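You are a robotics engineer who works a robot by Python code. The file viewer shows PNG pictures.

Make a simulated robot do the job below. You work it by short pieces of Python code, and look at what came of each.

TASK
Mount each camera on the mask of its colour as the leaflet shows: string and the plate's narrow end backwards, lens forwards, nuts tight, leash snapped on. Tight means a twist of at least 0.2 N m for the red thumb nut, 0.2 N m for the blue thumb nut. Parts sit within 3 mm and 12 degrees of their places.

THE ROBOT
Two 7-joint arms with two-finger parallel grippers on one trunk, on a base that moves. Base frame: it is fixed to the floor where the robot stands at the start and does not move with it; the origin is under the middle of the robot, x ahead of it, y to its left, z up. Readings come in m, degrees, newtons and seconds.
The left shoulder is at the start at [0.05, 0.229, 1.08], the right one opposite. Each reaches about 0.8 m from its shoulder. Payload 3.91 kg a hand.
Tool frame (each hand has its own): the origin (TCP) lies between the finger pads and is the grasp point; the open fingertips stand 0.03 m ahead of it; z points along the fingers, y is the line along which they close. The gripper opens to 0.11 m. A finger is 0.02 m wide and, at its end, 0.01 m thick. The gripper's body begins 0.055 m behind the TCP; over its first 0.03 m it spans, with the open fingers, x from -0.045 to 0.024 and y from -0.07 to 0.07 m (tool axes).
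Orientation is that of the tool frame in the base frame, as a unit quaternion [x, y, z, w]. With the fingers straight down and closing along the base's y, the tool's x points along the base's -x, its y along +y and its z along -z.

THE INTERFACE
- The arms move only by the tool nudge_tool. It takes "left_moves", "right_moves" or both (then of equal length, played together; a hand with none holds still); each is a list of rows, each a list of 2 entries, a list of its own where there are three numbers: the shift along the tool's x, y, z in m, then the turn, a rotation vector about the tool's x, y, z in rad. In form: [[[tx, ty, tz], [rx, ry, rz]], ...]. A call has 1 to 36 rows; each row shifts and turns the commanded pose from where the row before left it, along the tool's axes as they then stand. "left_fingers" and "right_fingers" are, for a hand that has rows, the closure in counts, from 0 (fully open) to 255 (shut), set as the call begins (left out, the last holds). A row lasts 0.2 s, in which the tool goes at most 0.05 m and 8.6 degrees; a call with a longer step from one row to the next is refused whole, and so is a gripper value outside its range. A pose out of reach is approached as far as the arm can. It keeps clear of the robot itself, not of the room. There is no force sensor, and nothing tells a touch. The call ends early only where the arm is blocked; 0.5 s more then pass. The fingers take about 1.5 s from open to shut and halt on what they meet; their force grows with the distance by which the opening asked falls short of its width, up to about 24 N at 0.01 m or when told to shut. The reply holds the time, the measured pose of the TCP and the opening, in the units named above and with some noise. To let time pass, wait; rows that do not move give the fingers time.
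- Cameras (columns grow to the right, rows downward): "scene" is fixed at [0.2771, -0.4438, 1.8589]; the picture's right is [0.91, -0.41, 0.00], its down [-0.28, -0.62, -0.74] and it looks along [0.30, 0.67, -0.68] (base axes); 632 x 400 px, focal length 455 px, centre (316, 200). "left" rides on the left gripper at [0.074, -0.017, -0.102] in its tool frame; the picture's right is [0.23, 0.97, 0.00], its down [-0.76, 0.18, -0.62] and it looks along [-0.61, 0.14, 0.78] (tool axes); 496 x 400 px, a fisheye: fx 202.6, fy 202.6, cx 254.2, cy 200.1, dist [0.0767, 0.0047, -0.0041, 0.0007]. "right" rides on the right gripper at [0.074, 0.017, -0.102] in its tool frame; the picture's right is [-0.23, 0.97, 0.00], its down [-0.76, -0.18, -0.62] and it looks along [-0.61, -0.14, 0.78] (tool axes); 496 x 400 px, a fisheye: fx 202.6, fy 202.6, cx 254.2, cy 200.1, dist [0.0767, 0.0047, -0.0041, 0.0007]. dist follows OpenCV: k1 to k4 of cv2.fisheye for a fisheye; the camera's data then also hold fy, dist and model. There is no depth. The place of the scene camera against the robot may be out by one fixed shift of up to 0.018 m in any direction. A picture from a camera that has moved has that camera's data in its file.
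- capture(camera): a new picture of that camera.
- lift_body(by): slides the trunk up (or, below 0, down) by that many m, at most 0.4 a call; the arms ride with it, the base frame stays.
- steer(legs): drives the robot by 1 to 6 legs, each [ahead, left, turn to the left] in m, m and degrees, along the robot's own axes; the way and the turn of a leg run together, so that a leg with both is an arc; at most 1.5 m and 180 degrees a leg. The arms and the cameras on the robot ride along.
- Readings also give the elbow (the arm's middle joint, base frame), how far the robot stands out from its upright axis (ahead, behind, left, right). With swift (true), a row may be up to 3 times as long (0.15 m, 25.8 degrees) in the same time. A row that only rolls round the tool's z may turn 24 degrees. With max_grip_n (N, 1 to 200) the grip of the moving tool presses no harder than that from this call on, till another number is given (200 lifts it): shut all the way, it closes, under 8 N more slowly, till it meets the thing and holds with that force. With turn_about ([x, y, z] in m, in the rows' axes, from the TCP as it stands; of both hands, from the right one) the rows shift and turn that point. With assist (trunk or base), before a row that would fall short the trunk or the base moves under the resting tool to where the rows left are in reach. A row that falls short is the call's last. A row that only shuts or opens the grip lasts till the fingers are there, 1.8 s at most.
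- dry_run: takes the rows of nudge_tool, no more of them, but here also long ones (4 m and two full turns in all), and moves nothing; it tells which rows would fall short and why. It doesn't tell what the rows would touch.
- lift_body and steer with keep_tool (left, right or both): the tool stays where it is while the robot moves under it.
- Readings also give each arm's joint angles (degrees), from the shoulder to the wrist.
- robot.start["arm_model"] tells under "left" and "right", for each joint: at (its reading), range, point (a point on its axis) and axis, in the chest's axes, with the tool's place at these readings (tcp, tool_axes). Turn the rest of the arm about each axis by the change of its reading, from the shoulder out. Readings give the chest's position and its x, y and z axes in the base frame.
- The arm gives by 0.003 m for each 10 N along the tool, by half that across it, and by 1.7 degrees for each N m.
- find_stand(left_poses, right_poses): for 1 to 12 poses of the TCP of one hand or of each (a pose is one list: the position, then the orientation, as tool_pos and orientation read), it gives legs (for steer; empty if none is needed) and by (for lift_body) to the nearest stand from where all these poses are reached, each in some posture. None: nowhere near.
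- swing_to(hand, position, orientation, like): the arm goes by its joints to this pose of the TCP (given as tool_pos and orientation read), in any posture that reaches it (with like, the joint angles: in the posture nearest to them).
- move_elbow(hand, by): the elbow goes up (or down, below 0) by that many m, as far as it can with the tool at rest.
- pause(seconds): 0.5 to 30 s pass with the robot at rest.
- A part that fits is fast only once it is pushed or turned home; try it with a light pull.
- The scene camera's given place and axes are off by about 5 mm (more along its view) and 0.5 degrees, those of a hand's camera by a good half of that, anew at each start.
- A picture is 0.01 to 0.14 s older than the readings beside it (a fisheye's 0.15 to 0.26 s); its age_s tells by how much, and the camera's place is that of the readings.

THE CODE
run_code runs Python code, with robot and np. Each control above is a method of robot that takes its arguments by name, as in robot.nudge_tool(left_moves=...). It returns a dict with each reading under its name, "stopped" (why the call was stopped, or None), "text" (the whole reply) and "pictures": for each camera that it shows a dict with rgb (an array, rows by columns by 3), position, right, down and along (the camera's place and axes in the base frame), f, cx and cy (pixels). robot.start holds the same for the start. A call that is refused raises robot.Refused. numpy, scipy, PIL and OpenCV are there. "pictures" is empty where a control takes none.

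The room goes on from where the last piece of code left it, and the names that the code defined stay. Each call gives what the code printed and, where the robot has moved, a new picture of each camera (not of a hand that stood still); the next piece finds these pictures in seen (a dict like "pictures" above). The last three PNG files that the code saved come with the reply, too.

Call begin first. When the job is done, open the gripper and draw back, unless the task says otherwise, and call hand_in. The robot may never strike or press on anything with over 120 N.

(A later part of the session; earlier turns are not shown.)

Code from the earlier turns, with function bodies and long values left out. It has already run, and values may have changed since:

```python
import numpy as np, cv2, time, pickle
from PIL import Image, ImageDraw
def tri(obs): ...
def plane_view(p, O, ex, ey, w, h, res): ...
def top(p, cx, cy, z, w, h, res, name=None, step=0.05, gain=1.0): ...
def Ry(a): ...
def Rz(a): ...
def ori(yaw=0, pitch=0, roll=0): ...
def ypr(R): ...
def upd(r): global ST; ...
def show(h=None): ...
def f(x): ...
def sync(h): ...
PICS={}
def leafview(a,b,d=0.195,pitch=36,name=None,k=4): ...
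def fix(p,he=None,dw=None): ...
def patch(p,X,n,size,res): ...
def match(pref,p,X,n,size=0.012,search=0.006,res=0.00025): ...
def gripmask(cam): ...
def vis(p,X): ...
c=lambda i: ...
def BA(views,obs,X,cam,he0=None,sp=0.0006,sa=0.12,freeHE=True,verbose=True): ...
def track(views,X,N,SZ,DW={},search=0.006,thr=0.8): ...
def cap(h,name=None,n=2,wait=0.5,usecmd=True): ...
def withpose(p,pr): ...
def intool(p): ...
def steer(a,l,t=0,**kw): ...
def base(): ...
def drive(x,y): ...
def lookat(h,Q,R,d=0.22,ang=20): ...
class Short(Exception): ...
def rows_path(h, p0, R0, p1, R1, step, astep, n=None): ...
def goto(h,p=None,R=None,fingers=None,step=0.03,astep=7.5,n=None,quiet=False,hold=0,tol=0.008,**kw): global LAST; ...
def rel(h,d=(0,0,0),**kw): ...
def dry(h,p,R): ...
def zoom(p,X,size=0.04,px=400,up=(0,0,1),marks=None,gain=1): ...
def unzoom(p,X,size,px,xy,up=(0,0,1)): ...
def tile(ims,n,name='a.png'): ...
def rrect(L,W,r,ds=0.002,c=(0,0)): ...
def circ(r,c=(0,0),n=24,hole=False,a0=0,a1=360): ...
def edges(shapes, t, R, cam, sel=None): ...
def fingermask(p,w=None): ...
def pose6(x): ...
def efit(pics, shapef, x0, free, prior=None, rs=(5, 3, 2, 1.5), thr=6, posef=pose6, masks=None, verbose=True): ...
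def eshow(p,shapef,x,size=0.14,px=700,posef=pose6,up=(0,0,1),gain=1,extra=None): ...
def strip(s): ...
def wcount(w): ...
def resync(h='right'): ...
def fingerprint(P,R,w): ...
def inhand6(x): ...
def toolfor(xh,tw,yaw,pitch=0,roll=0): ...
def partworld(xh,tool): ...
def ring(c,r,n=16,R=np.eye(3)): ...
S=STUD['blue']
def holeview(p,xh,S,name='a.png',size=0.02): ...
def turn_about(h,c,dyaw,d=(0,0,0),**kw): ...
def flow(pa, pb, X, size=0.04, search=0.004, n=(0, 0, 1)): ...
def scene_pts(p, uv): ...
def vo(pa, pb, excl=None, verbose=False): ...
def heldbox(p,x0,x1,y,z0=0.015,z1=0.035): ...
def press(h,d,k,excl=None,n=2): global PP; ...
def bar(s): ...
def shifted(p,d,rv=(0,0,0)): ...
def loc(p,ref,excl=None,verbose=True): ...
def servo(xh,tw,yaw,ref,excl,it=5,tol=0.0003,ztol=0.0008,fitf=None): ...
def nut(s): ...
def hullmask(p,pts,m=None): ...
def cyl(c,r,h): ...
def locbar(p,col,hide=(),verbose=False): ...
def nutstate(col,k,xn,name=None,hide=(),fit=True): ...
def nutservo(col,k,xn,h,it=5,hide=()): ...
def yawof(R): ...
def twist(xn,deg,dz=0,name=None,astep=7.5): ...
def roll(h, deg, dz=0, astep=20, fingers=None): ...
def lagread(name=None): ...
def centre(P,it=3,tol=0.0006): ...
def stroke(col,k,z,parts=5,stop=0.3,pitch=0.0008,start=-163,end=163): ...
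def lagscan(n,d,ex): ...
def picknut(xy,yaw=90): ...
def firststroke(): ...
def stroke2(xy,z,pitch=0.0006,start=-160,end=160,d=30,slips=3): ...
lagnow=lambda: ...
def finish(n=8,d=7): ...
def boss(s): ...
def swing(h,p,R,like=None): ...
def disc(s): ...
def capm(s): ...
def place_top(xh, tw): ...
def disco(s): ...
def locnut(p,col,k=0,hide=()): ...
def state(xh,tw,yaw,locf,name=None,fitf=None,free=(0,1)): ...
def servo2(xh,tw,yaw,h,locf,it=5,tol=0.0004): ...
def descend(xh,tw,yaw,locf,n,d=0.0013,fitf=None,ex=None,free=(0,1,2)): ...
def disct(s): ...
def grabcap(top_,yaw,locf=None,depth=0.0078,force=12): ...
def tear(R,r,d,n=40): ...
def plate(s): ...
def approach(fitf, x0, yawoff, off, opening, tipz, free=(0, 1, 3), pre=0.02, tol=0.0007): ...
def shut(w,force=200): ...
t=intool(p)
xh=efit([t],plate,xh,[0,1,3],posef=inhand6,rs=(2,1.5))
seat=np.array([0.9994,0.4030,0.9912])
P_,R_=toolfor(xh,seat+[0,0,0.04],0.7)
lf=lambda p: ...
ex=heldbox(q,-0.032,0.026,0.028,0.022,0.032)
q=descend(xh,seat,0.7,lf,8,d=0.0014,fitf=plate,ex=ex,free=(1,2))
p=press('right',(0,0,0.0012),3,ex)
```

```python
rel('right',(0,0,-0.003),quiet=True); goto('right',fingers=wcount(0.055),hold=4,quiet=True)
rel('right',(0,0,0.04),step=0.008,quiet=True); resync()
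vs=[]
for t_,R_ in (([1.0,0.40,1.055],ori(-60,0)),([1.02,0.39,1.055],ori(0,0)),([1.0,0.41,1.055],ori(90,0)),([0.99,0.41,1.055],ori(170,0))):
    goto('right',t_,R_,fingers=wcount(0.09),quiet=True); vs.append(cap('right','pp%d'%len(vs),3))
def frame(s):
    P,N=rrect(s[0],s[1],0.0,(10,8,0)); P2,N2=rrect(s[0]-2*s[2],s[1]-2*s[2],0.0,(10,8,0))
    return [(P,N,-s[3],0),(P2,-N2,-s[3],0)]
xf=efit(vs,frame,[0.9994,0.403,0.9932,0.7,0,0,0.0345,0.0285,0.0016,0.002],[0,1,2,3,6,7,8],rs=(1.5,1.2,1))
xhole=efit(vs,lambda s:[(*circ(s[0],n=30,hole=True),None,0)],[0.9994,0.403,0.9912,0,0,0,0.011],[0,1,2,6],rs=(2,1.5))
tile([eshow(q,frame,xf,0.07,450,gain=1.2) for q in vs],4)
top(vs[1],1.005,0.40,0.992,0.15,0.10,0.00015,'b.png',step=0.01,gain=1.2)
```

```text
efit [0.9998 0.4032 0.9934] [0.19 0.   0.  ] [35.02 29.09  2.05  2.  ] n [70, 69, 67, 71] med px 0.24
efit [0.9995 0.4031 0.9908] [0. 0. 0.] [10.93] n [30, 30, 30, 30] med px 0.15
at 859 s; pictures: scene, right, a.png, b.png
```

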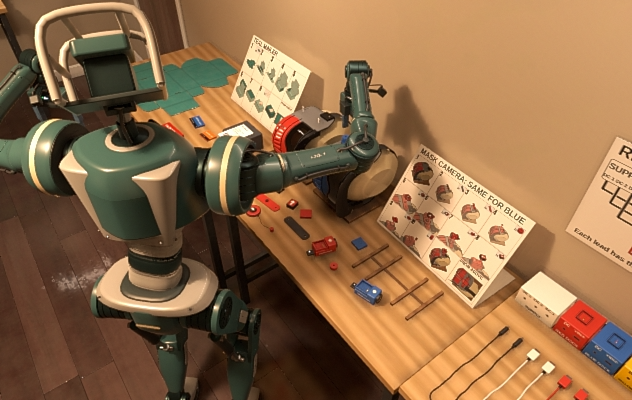

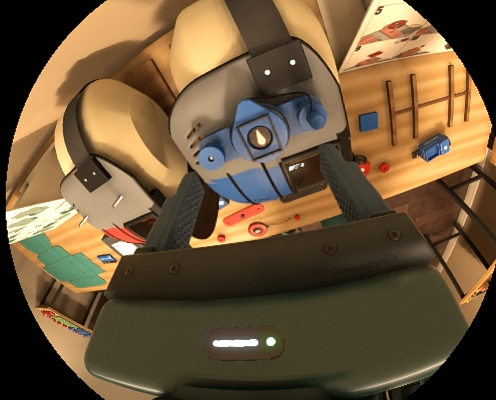

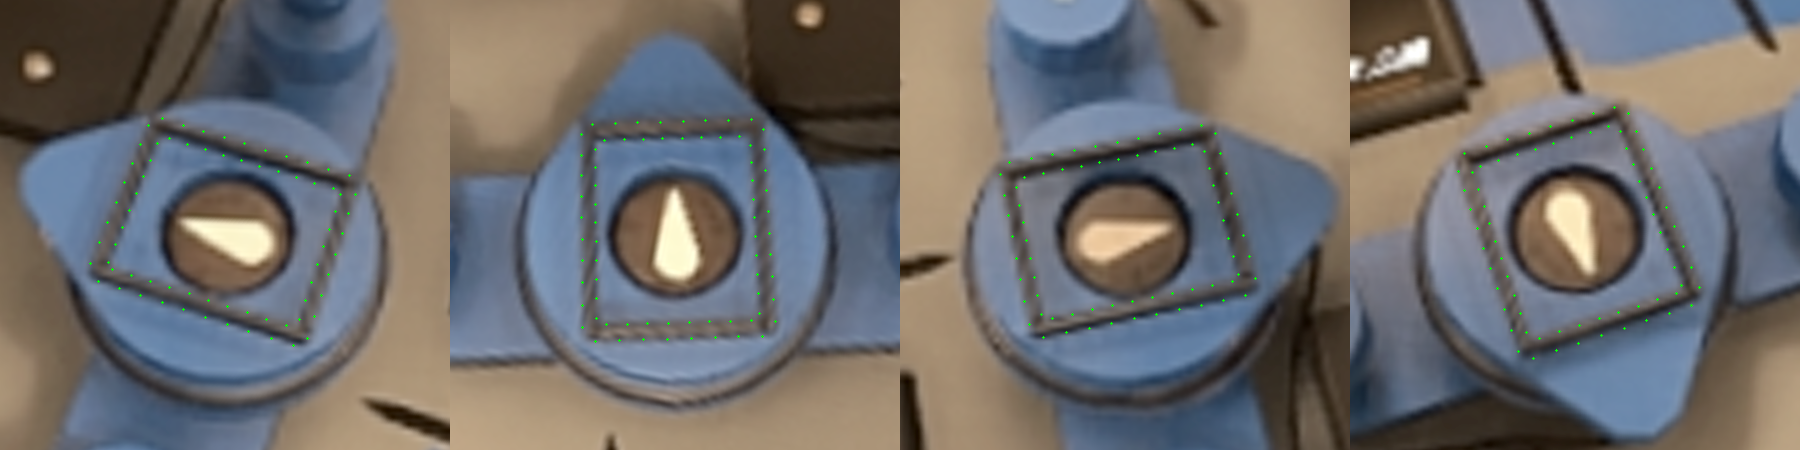

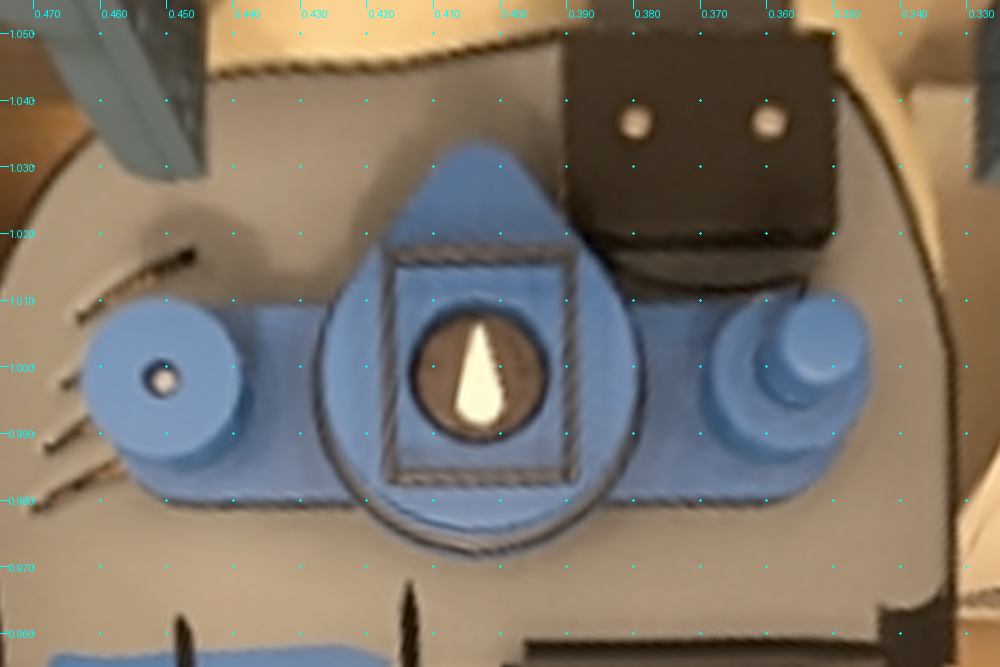

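```python
FRAME={'blue':np.array([0.9996,0.4031,0.9910])}
goto('right',[0.86,0.28,1.08],ori(60,0)); goto('right',[0.86,0.25,1.07],ori(0,0)); drive(0.14,0.16)
goto('right',[0.74,0.045,0.92],ori(0,0),fingers=0); resync()
for nm,t_,R_ in (('q0',[0.79,0.035,0.86],ori(0,0)),('q1',[0.76,0.045,0.86],ori(105,0)),('q2',[0.76,0.06,0.86],ori(-60,0))):
    goto('right',t_,R_,quiet=True); cap('right',nm,3); print(ST['right_joint angles'])
goto('right',[0.70,0.02,0.88],ori(15,20),quiet=True)
dry('right',[0.675,0.015,0.80],ori(15,62))
tile([zoom(PICS[v],[0.765,0.045,0.785],0.12,500,gain=1.2) for v in ('q0','q1','q2')],3)
```

```text
right at [0.8598 0.2792 1.0828] ypr [59.7 -0.   0. ] err [-0.2 -0.8  2.8] [ 0.   0.  -0.3] w 0.0898
right at [0.8591 0.251  1.0708] ypr [-0.5 -0.   0. ] err [-0.9  1.   0.8] [ 0.   0.  -0.5] w 0.0898
left p [0.0715 0.7253 1.0877] ypr [45.4 -0.   0. ] w 0.1098 q [34.7, 78.5, -12.3, 108.3, 87.8, -114.7, 22.5] elb [-0.171  0.599  1.15 ]
right p [0.6844 0.042  1.0719] ypr [-0. -0.  0.] w 0.0898 q [68.0, 100.7, -58.4, 116.0, 98.0, -97.2, 62.4] elb [ 0.532 -0.214  1.22 ]
base [0.1345 0.1564 0.    ] 57.8 chest [0.1337 0.1534 1.1961] t 867.6
right at [0.7392 0.0464 0.9197] ypr [-0.  -0.  -0.1] err [-0.8  1.4 -0.3] [-0.1  0.  -0. ] w 0.1101
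[51.1, 83.3, -73.7, 84.1, 87.9, -67.3, 46.0]
[47.2, 85.6, -71.2, 92.2, 85.8, -66.1, -52.6]
[46.6, 83.3, -69.2, 91.8, 84.3, -68.0, 114.0]
every row is in reach
at 883 s; pictures: scene, right, left, a.png
```

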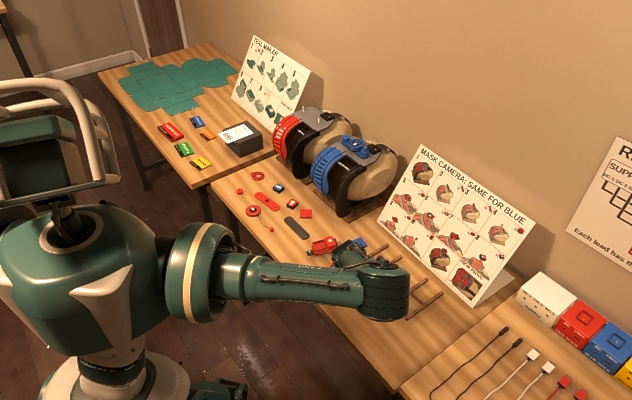

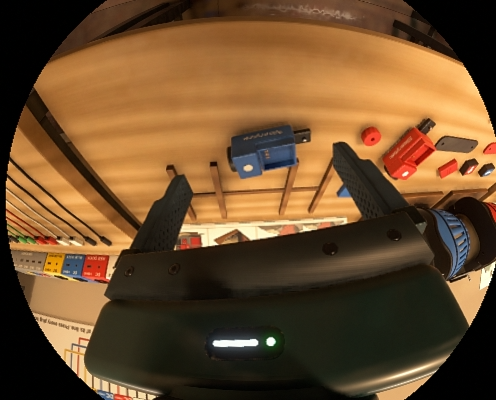

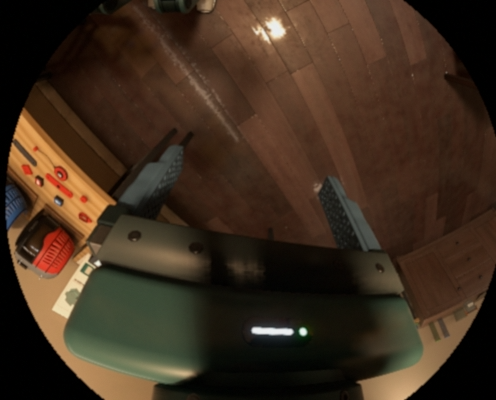

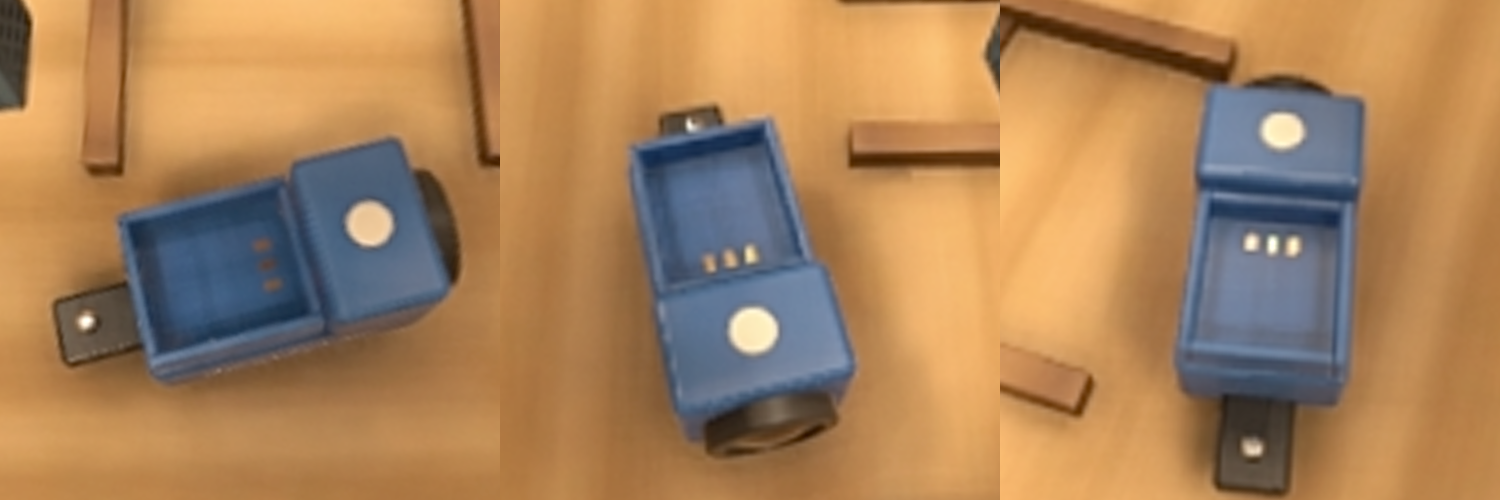

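```python
goto('right',[0.675,0.015,0.84],ori(15,62)); goto('right',[0.68,0.015,0.802],step=0.01); show('right'); p=cap('right','q3',4)
tile([zoom(p,[0.765,0.048,0.78],0.12,900,gain=1.3)[200:700]],1)
```

```text
right at [0.6754 0.0147 0.8396] ypr [14.5 62.1  0.3] err [ 0.4 -0.3 -0.4] [ 0.2 -0.  -0.2] w 0.1101
right at [0.6787 0.0136 0.8032] ypr [14.5 61.9  0.2] err [-1.3 -1.4  1.2] [ 0.1  0.1 -0.3] w 0.1101
right p [0.6787 0.0136 0.8032] ypr [14.5 61.9  0.2] w 0.1101 q [34.5, 84.4, -109.3, 115.1, -39.0, -71.0, 145.1] elb [ 0.564 -0.173  1.153]
at 886 s; pictures: scene, right, a.png
```

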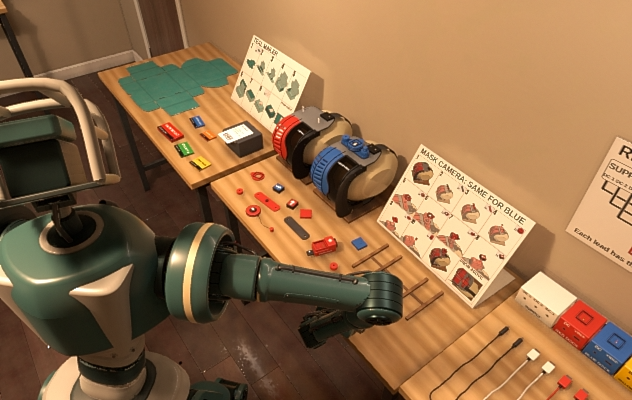

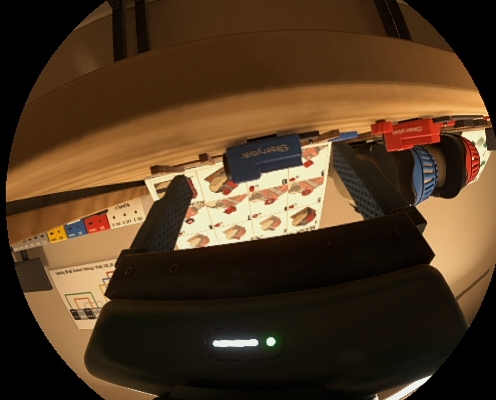

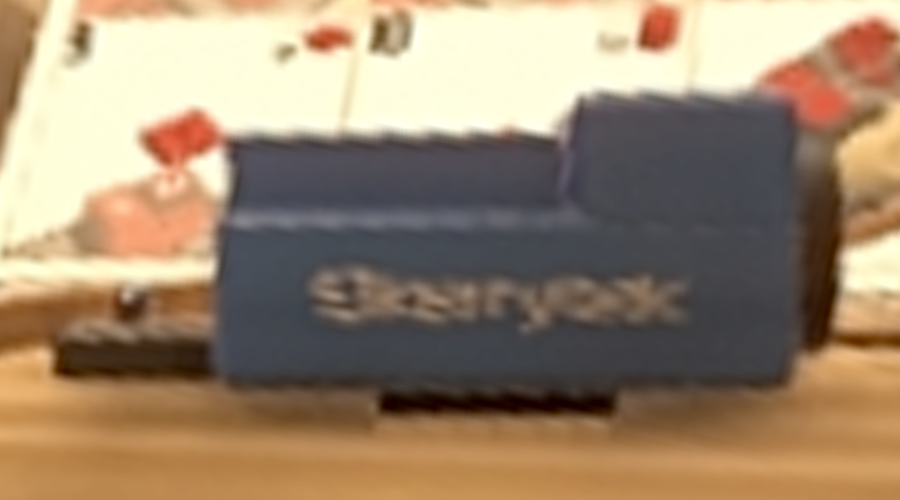

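```python
goto('right',[0.675,0.015,0.85],step=0.015); goto('right',[0.72,0.03,0.90],ori(15,20)); goto('right',[0.76,0.045,0.90],ori(15,0)); show('right')
Z=[0.765,0.045,0.785]; uz=lambda v,xy:(PICS[v],unzoom(PICS[v],Z,0.12,500,xy))
btn,e=tri([uz('q0',(369,223)),uz('q1',(253,330)),uz('q2',(283,130))]); print('button',btn,e)
std,e=tri([uz('q0',(87,321)),uz('q1',(192,124)),uz('q2',(251,447)),(PICS['q3'],unzoom(PICS['q3'],[0.765,0.048,0.78],0.12,900,(130,492)))]); print('stud',std,e)
for nm,o in (('rear far',[uz('q0',(119,215)),uz('q1',(274,118))]),('rear near',[uz('q0',(152,375)),uz('q1',(129,146))]),('front far',[uz('q0',(286,176)),uz('q2',(205,192))]),('front near',[uz('q0',(325,335)),uz('q2',(355,197))])): print(nm,tri(o))
yawc=np.degrees(np.arctan2(*(std-btn)[[1,0]])); print(yawc, np.linalg.norm((std-btn)[:2]))
Rc=Rz(yawc); ims=[]
for off in (-0.019,-0.012,0.0):
    O=np.array([btn[0],btn[1],0.78])+Rc@np.array([0.03,-off,0])
    I=Image.fromarray(plane_view(PICS['q3'],O,Rc[:,0],[0,0,-1],0.12,0.05,0.0001)); d=ImageDraw.Draw(I)
    for a in range(-25,90,5): d.line([300+a*10,0,300+a*10,10],fill='cyan'); d.text((300+a*10+2,10),str(a),fill='cyan')
    for z in range(0,45,5): d.line([0,450-z*10,10,450-z*10],fill='cyan'); d.text((12,445-z*10),str(z),fill='cyan')
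    ims.append(I)
tile(ims,1)
```

```text
right at [0.6758 0.0143 0.8507] ypr [14.6 61.9  0.3] err [ 0.8 -0.7  0.7] [ 0.1  0.1 -0.1] w 0.1101
right at [0.7201 0.0299 0.9001] ypr [15.1 19.9  0. ] err [ 0.1 -0.1  0.1] [-0.   0.1  0.1] w 0.1101
right at [0.7607 0.0433 0.9012] ypr [15.  -0.3  0.2] err [ 0.7 -1.7  1.2] [ 0.1  0.3 -0. ] w 0.1101
right p [0.7607 0.0433 0.9012] ypr [15.  -0.3  0.2] w 0.1101 q [45.6, 87.9, -64.1, 94.7, 87.2, -71.9, 37.3] elb [ 0.57  -0.168  1.187]
button [0.7658 0.0195 0.8009] [array([ 0.7, -0.8]), array([-0.2, -0.4]), array([0.2, 0.6])]
stud [0.7497 0.0867 0.7747] [array([ 1.2, -0.7]), array([-0.6, -0.4]), array([-0.5,  0.4]), array([-0.3,  0.1])]
rear far (array([0.7706, 0.0748, 0.7964]), [array([0.1, 0.1]), array([ 0.1, -0.1])])
rear near (array([0.7352, 0.067 , 0.7953]), [array([0.8, 0.9]), array([ 0.9, -0.5])])
front far (array([0.7803, 0.0365, 0.7914]), [array([ 0. , -1.2]), array([0.8, 0.6])])
front near (array([0.7437, 0.0286, 0.7945]), [array([0.1, 1.3]), array([-0.9, -0.5])])
103.50161870428578 0.06911837062748884
at 891 s; pictures: scene, right, a.png
```

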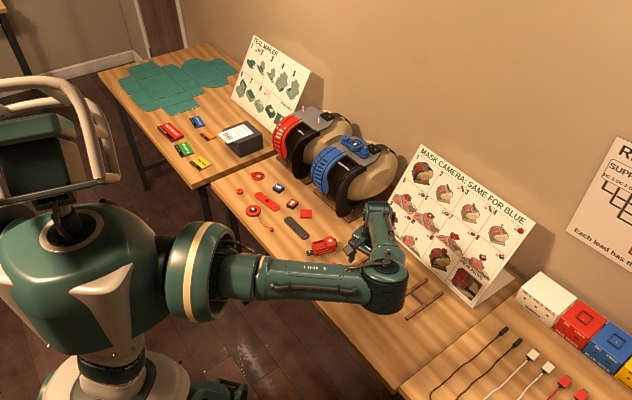

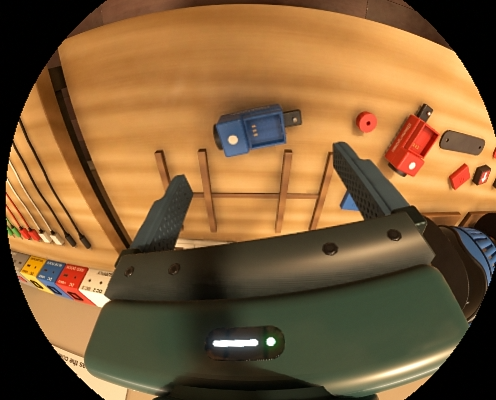

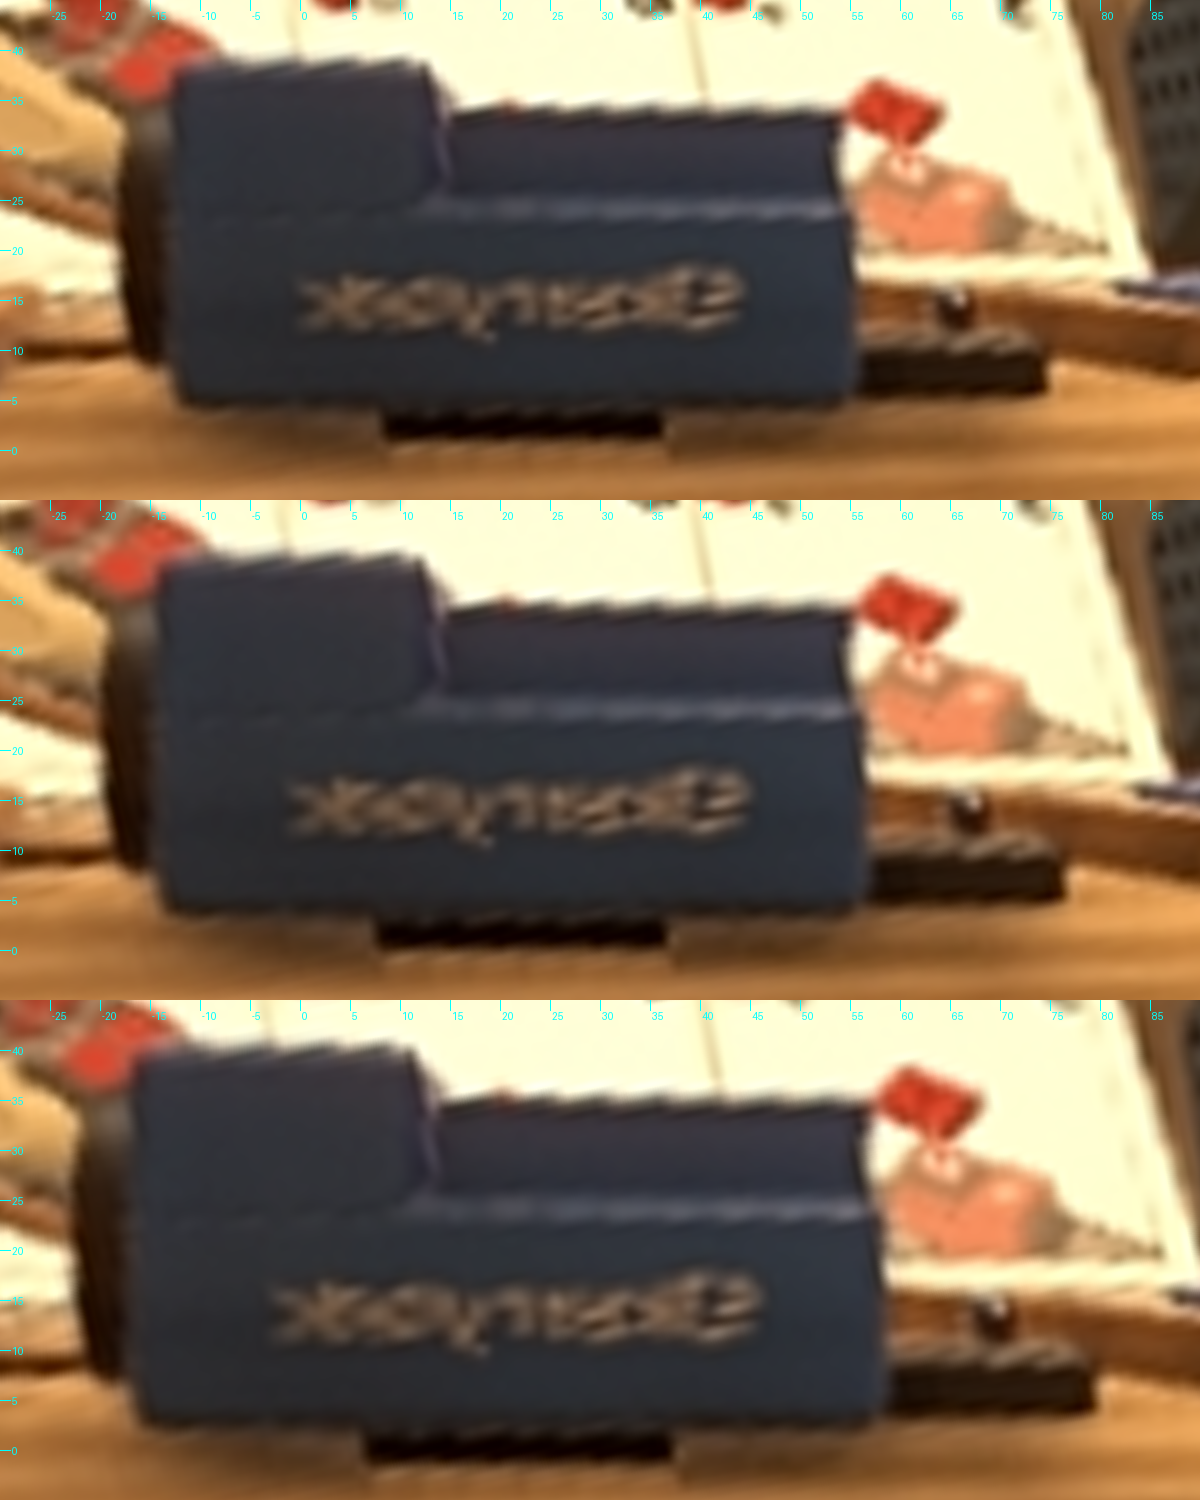

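```python
def camm(s):
    # origin: foot centre, at the foot's underside; x towards the tab
    bx,bz,br, fx,fl,fw,fz, yx,yl,yw,yz, tx,tw_,tz = s
    Pt,Nt=rrect(0.03,tw_,0.001,(10,6,0),c=(tx-0.015,0)); k=Pt[:,0]>0.037
    Pi,Ni=rrect(yl,yw,0.0005,(10,8,0),c=(yx,0))
    return [(*circ(br,(bx,0),24),None,bz),(*rrect(fl,fw,0.002,(8,10,0),c=(fx,0)),None,fz),(Pi,-Ni,None,yz),(Pt[k],Nt[k],tz-0.005,tz)]
CAM0=[-0.0218,0.040,0.0053,-0.0218,0.026,0.038,0.0385,0.0132,0.036,0.032,0.0345,0.055,0.016,0.010]
c0=btn+Rc@np.array([0.0218,0,0]); vs=[PICS[k] for k in ('q0','q1','q2')]
xcm=efit(vs,camm,[c0[0],c0[1],0.76,yawc,0,0]+CAM0,[0,1,3]+list(range(7,20)),rs=(2,1.5,1.2))
tile([zoom(q,xcm[:3]+[0,0,0.025],0.12,550,gain=1.2,marks=edges(camm(xcm[6:]),*pose6(xcm),q['position'])[0]) for q in vs],3)
```

```text
Traceback (most recent call last):
  File "code92", line 10, in <module>
    xcm=efit(vs,camm,[c0[0],c0[1],0.76,yawc,0,0]+CAM0,[0,1,3]+list(range(7,20)),rs=(2,1.5,1.2))
ValueError: operands could not be broadcast together with shapes (14,3) (18,3)
at 891 s; pictures: none, as the robot has not moved
```

```python
def seg(a,b,nrm,n):
    u=((np.arange(n)+.5)/n)[:,None]; return (1-u)*np.asarray(a)+u*np.asarray(b),np.tile(np.asarray(nrm,float),(n,1))
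def camm(s):
    bx,bz,br, fx,fl,fw,fz, yx,yl,yw,yz, tx,tw_,tz = s
    Pi,Ni=rrect(yl,yw,0.0005,(10,8,0),c=(yx,0)); h=tw_/2
    return [(*circ(br,(bx,0),24),None,bz),(*rrect(fl,fw,0.002,(8,10,0),c=(fx,0)),None,fz),(Pi,-Ni,None,yz),
      (*seg((0.046,h),(tx-0.001,h),(0,1),5),tz-0.005,tz),(*seg((0.046,-h),(tx-0.001,-h),(0,-1),5),tz-0.005,tz),(*seg((tx,-h*.8),(tx,h*.8),(1,0),6),tz-0.005,tz)]
xcm=efit(vs,camm,[c0[0],c0[1],0.76,yawc,0,0]+CAM0,[0,1,3]+list(range(7,20)),rs=(2,1.5,1.2))
tile([zoom(q,xcm[:3]+[0,0,0.025],0.12,550,gain=1.2,marks=edges(camm(xcm[6:]),*pose6(xcm),q['position'])[0]) for q in vs],3)
```

```text
efit [0.7605 0.0411 0.76  ] [103.83   0.     0.  ] [-21.8   40.7    4.96 -22.56  25.19  38.88  38.83  11.55  35.09  31.28  36.4   54.25  17.47  12.1 ] n [92, 105, 103] med px 0.17
at 891 s; pictures: a.png
```

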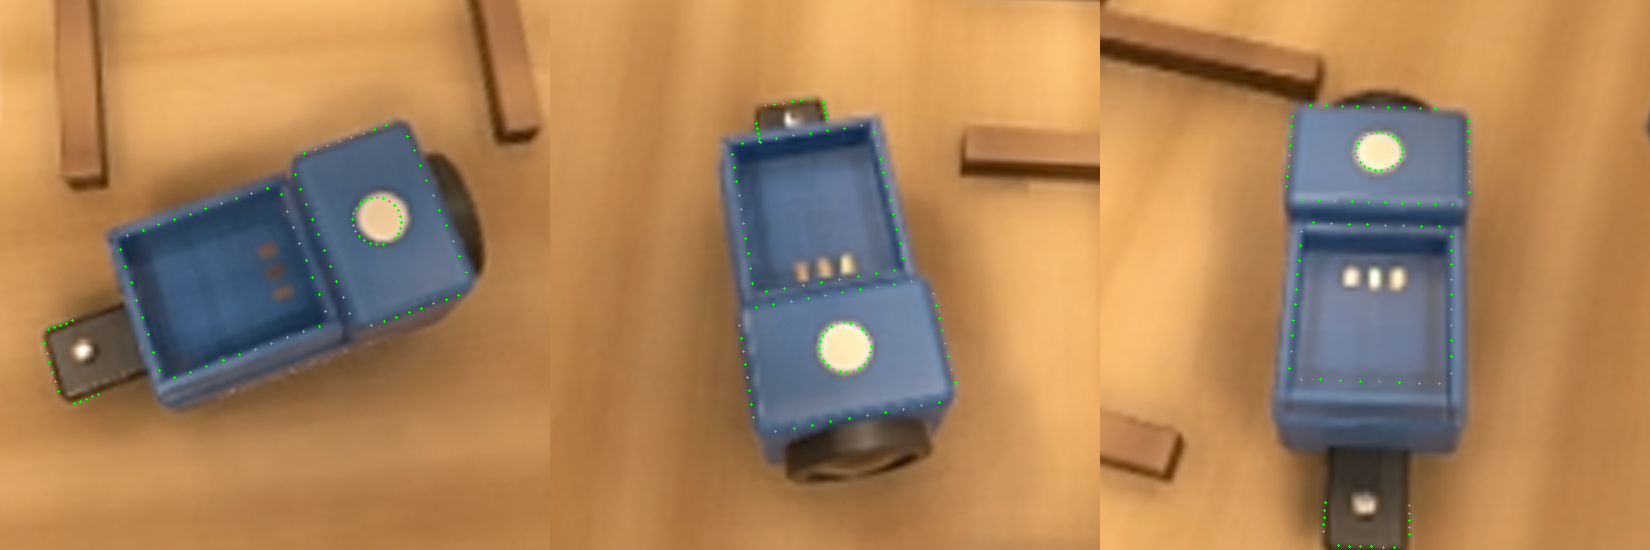

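```python
CAMM=[-0.0220,0.0405,0.0051,-0.0222,0.0253,0.0388,0.0388,0.0125,0.035,0.0312,0.0355,0.0547,0.0173,0.0115]
goto('right',[0.7605,0.041,0.87],ori(103.8,0))
xh,p=approach(camm,[0.7605,0.0411,0.76,103.8,0,0]+CAMM,0,(0,0),0.056,0.773,pre=0.03); print(xh[:6])
shut(0.040); rel('right',(0,0,0.03),step=0.006); p=cap('right','q4',3); t=intool(p)
xh=efit([t],camm,xh,[0,1,3],posef=inhand6,rs=(3,2,1.5))
x_=efit([t],camm,xh,[0,1,2,3,4],posef=inhand6,rs=(2,1.5))
tile([zoom(t,[0,0,0.015],0.12,600,gain=1.3,up=(0,0,-1),marks=edges(camm(xh[6:]),*inhand6(xh),t['position'])[0])],1)
```

```text
right at [0.7607 0.0406 0.8707] ypr [103.8   0.2  -0. ] err [ 0.2 -0.4  0.7] [0.2 0.  0. ] w 0.1101
right at [0.7604 0.0402 0.8488] ypr [103.8   0.2   0.1] err [-0.1 -0.9  0.8] [0.2 0.2 0. ] w 0.0558
efit [0.7607 0.0404 0.76  ] [103.85   0.     0.  ] [-22.   40.5   5.1 -22.2  25.3  38.8  38.8  12.5  35.   31.2  35.5  54.7  17.3  11.5] n [105] med px 0.20
grip point - tcp [ 0.39 -0.92 -2.74] yaw err -0.1
grip point - tcp [-0.32 -0.19 -0.74] yaw err -0.0
grip point - tcp [-0.31 -0.21 -0.84] yaw err -0.1
grip point - tcp [-0.4  -0.47  0.42] yaw err -0.1
[  0.0001   0.0006   0.0426 179.9284   0.       0.    ]
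opening 0.0398
right at [0.7618 0.0401 0.8333] ypr [103.8  -0.3  -0.2] err [ 1.2  0.8 -0.1] [-0.2 -0.2 -0.1] w 0.0398
efit [0.0001 0.0001 0.0426] [180.   0.   0.] [-22.   40.5   5.1 -22.2  25.3  38.8  38.8  12.5  35.   31.2  35.5  54.7  17.3  11.5] n [80] med px 0.32
efit [-0.0001  0.0002  0.0423] [180.07  -0.34   0.  ] [-22.   40.5   5.1 -22.2  25.3  38.8  38.8  12.5  35.   31.2  35.5  54.7  17.3  11.5] n [78] med px 0.27
at 907 s; pictures: scene, right, a.png
```

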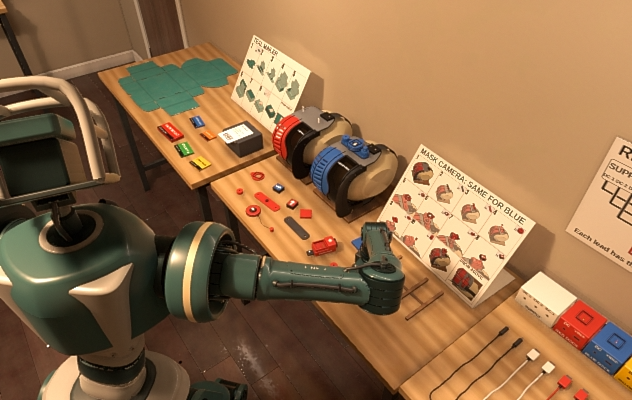

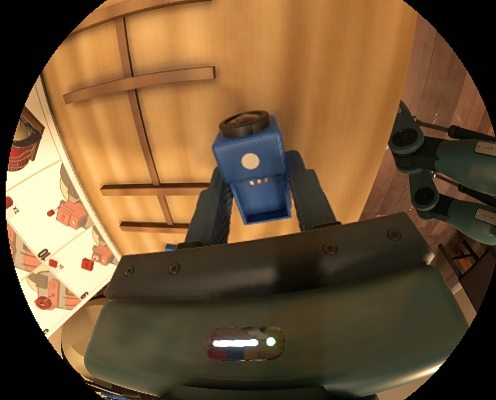

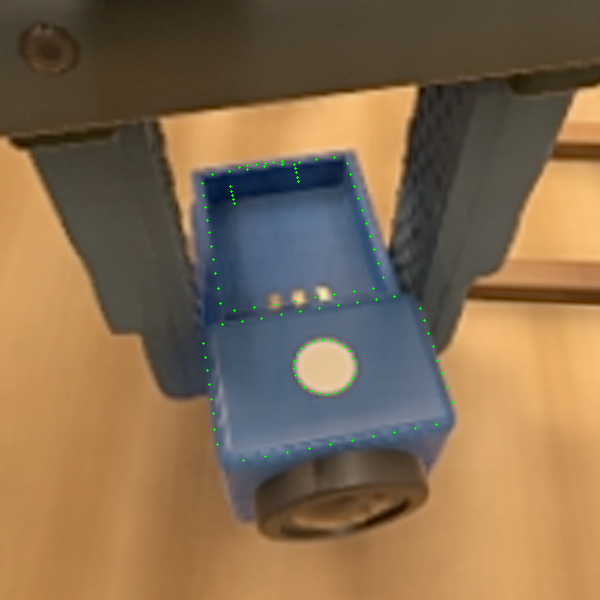

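```python
goto('right',[0.72,0.03,0.95],ori(60,0)); goto('right',[0.69,0.04,1.09],ori(0,0)); drive(0.315,0.36)
seat=FRAME['blue'].copy()
P_,R_=toolfor(xh,seat+[0,0,0.055],0.2); goto('right',P_,R_); resync(); show('right')
P_,R_=toolfor(xh,seat+[0,0,0.025],0.2); goto('right',P_,R_,step=0.01)
lf=lambda p:locnut(p,'blue',1)
q,e,dy=state(xh,seat,0.2,lf)
tile([zoom(q,seat+[0,0,0.01],0.16,700,gain=1.2,marks=np.vstack([ring([*S[1][:2],0.9909],0.012,24),ring([*S[0][:2],1.0036],0.006,24)]))],1)
```

```text
right at [0.7204 0.0319 0.9474] ypr [59.9  0.3 -0. ] err [ 0.4  1.9 -2.6] [ 0.2 -0.2 -0.1] w 0.0398
right at [0.6899 0.0417 1.0878] ypr [-0.4  0.3 -0.1] err [-0.1  1.7 -2.2] [-0.2 -0.3 -0.4] w 0.0398
left p [0.2527 0.9293 1.0869] ypr [45.3 -0.   0. ] w 0.1098 q [34.4, 78.2, -11.9, 108.3, 87.6, -114.9, 22.5] elb [0.013 0.805 1.152]
right p [0.8705 0.2436 1.0876] ypr [-0.2  0.3 -0.3] w 0.0398 q [51.3, 102.2, -41.6, 114.1, 100.8, -96.4, 61.4] elb [ 0.708 -0.006  1.241]
base [0.3177 0.3575 0.    ] 57.6 chest [0.3168 0.357  1.1951] t 913.4
right at [1.     0.3993 1.089 ] ypr [-0.  -0.  -0.2] err [ 0.3 -3.7  0.4] [-0.2  0.  -0.2] w 0.0398
right p [0.9999 0.3994 1.089 ] ypr [-0.  -0.  -0.2] w 0.0398 q [81.7, 57.7, -60.3, 70.3, 77.5, -109.8, 54.6] elb [0.82  0.185 1.18 ]
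right at [0.9981 0.4052 1.0578] ypr [-0.   0.3 -0. ] err [-1.6  2.2 -0.8] [-0.  -0.3 -0.2] w 0.0398
part - seat mm [-0.98  2.36 23.97] yaw -0.2 loc-cmd [-1.1  2.3 -1. ] w 0.0398
at 918 s; pictures: scene, right, left, a.png
```

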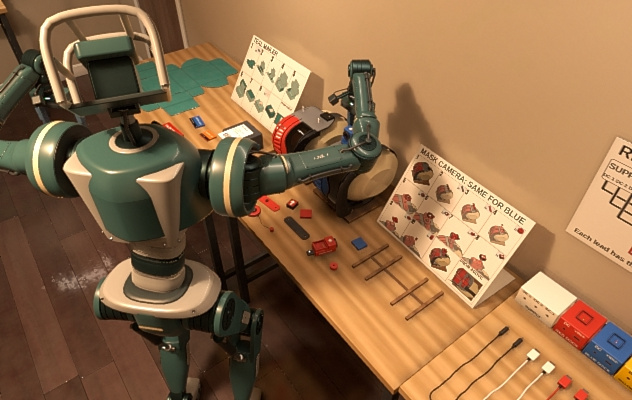

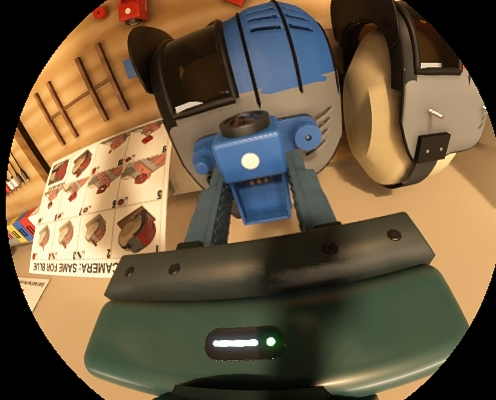

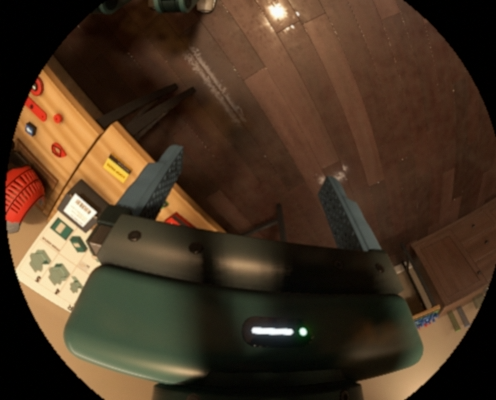

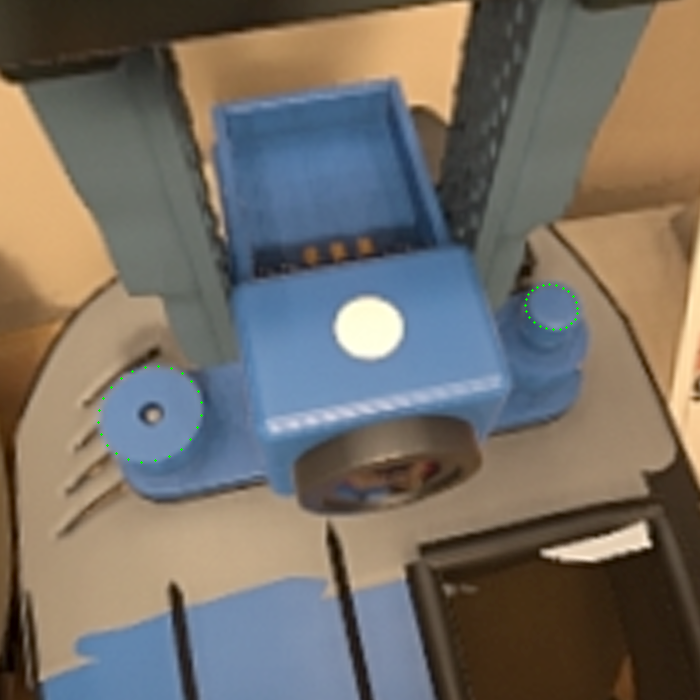

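```python
q=servo2(xh,seat,0.2,0.0045,lf,7,tol=0.00035)
ex=heldbox(q,-0.056,0.043,0.022,0.0,0.043)
q=descend(xh,seat,0.2,lf,5,d=0.0013,fitf=camm,ex=ex,free=(1,2,4))
```

```text
part - seat mm [-0.9   2.26 23.98] yaw -0.2 loc-cmd [-1.   2.2 -1. ] w 0.0398 
part - seat mm [-0.39  0.45  4.4 ] yaw -0.3 loc-cmd [-1.4  2.7 -1.1] w 0.0398 
part - seat mm [0.06 0.54 4.54] yaw -0.2 loc-cmd [-1.3  3.1 -1. ] w 0.0398 
part - seat mm [ 0.85 -0.02  4.25] yaw -0.1 loc-cmd [-0.5  2.9 -1.3] w 0.0398 
part - seat mm [-0.35 -0.29  3.69] yaw -0.2 loc-cmd [-1.   2.6 -2. ] w 0.0398 
part - seat mm [-0.02 -0.3   4.63] yaw -0.2 loc-cmd [-1.   2.4 -1.7] w 0.0398 
part - seat mm [ 0.18 -0.14  3.76] yaw -0.2 loc-cmd [-0.8  2.5 -1.2] w 0.0398 slip [ 0.   -0.07 -0.3 ]
      moved [ 0.12 -0.07 -0.43] [ 0.    0.01 -0.01]
part - seat mm [-0.29 -0.5   3.02] yaw -0.1 loc-cmd [-1.2  2.2 -0.7] w 0.0398 slip [ 0.   -0.03 -0.73]
      moved [ 0.11  0.06 -2.15] [-0.03  0.08  0.01]
part - seat mm [ 0.05 -0.1   1.07] yaw -0.2 loc-cmd [-0.9  2.5 -1.3] w 0.0398 slip [ 0.   -0.07 -0.58]
      moved [ 0.    0.17 -1.19] [ 0.06 -0.04  0.03]
part - seat mm [-0.39 -0.19  0.36] yaw -0.2 loc-cmd [-1.2  2.5 -0.7] w 0.0398 slip [ 0.   -0.04 -0.75]
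      moved [-0.34 -0.04 -0.54] [-0.17  0.21 -0.  ]
part - seat mm [-0.32 -0.16  0.28] yaw -0.1 loc-cmd [-1.1  2.5  0.5] w 0.0398 slip [ 0.   -0.   -0.91]
      moved [-0.01 -0.03 -0.  ] [ 0.04 -0.01  0.01]
at 930 s; pictures: scene, right
```

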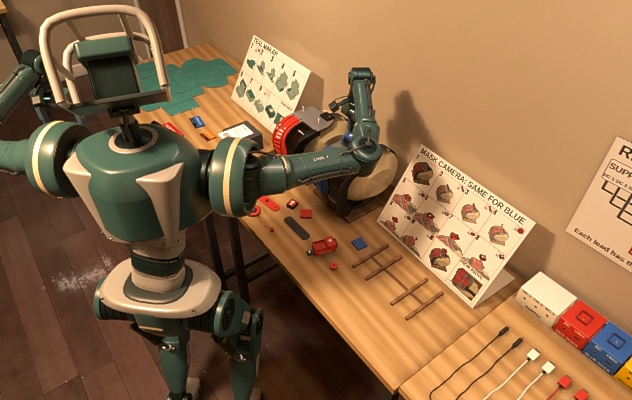

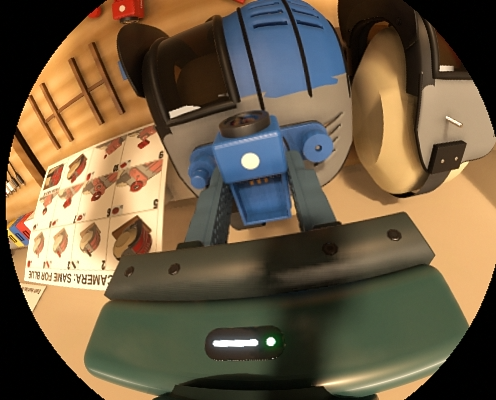

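```python
p=press('right',(0,0,-0.0014),3,ex)
rel('right',(0,0,0.0058),n=4)
p=press('right',(0,0,0.0012),3,ex)
```

```text
step 0 moved mm [ 0.03  0.07 -0.02] turn [-0.08 -0.02 -0.02] total [ 0.03  0.07 -0.02] read [0.9985 0.403  1.0339] read-cmd [-1.9  2.7  1.9] w 0.0398
step 1 moved mm [-0.06 -0.01 -0.01] turn [ 0.07 -0.12  0.  ] total [-0.04  0.06 -0.03] read [0.9985 0.4029 1.0339] read-cmd [-2.   2.6  3.3] w 0.0398
step 2 moved mm [ 0.01 -0.02 -0.04] turn [ 0.04 -0.03 -0.  ] total [-0.03  0.04 -0.06] read [0.9984 0.4029 1.0339] read-cmd [-2.   2.7  4.7] w 0.0398
right at [0.9989 0.4037 1.0336] ypr [-0.   0.1 -0. ] err [-1.6  3.4 -1.4] [-0.  -0.1 -0.2] w 0.0398
step 0 moved mm [-0.   -0.    0.01] turn [-0.01  0.01  0.01] total [-0.   -0.    0.01] read [0.9986 0.4029 1.0339] read-cmd [-1.9  2.6 -2.3] w 0.0398
step 1 moved mm [-0.01 -0.03  0.04] turn [ 0.01  0.05 -0.01] total [-0.01 -0.03  0.06] read [0.9986 0.4029 1.034 ] read-cmd [-1.8  2.6 -3.4] w 0.0398
step 2 moved mm [ 0.   -0.01  0.  ] turn [ 0.    0.01 -0.01] total [-0.01 -0.03  0.06] read [0.9986 0.4029 1.0339] read-cmd [-1.8  2.6 -4.6] w 0.0398
at 939 s; pictures: scene
```

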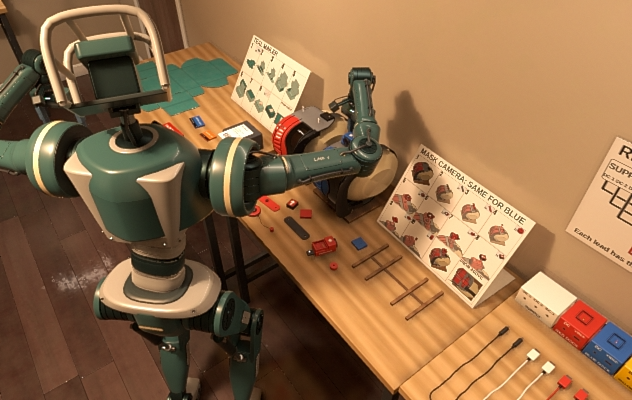

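```python
rel('right',(0,0,-0.0035),quiet=True); goto('right',fingers=wcount(0.048),hold=4,quiet=True)
rel('right',(0,0,0.055),step=0.008,quiet=True); resync()
vs=[]
for t_,R_ in (([1.035,0.39,1.085],ori(0,0)),([1.02,0.40,1.085],ori(90,0)),([1.0,0.41,1.085],ori(175,0)),([1.02,0.40,1.085],ori(-80,0))):
    goto('right',t_,R_,fingers=wcount(0.09),quiet=True); vs.append(cap('right','cc%d'%len(vs),3))
xcb=efit(vs,camm,[*seat,0.2,0,0]+CAMM,[0,1,2,3,4,5],rs=(3,2,1.5))
t_,R_=pose6(xcb); sx=t_+R_@np.array([0.0472,0,0.0155])
tile([zoom(q,xcb[:3]+[0.01,0,0.025],0.12,450,gain=1.2,marks=np.vstack([edges(camm(xcb[6:]),*pose6(xcb),q['position'])[0],sx])) for q in vs],4)
tile([zoom(q,sx,0.025,300,gain=1.3,marks=sx) for q in vs],4,'b.png'); print(sx)
```

```text
efit [0.9987 0.4028 0.9919] [-0.22  1.64  0.06] [-22.   40.5   5.1 -22.2  25.3  38.8  38.8  12.5  35.   31.2  35.5  54.7  17.3  11.5] n [100, 93, 103, 101] med px 0.36
[1.0463 0.4026 1.006 ]
at 959 s; pictures: scene, right, a.png, b.png
```

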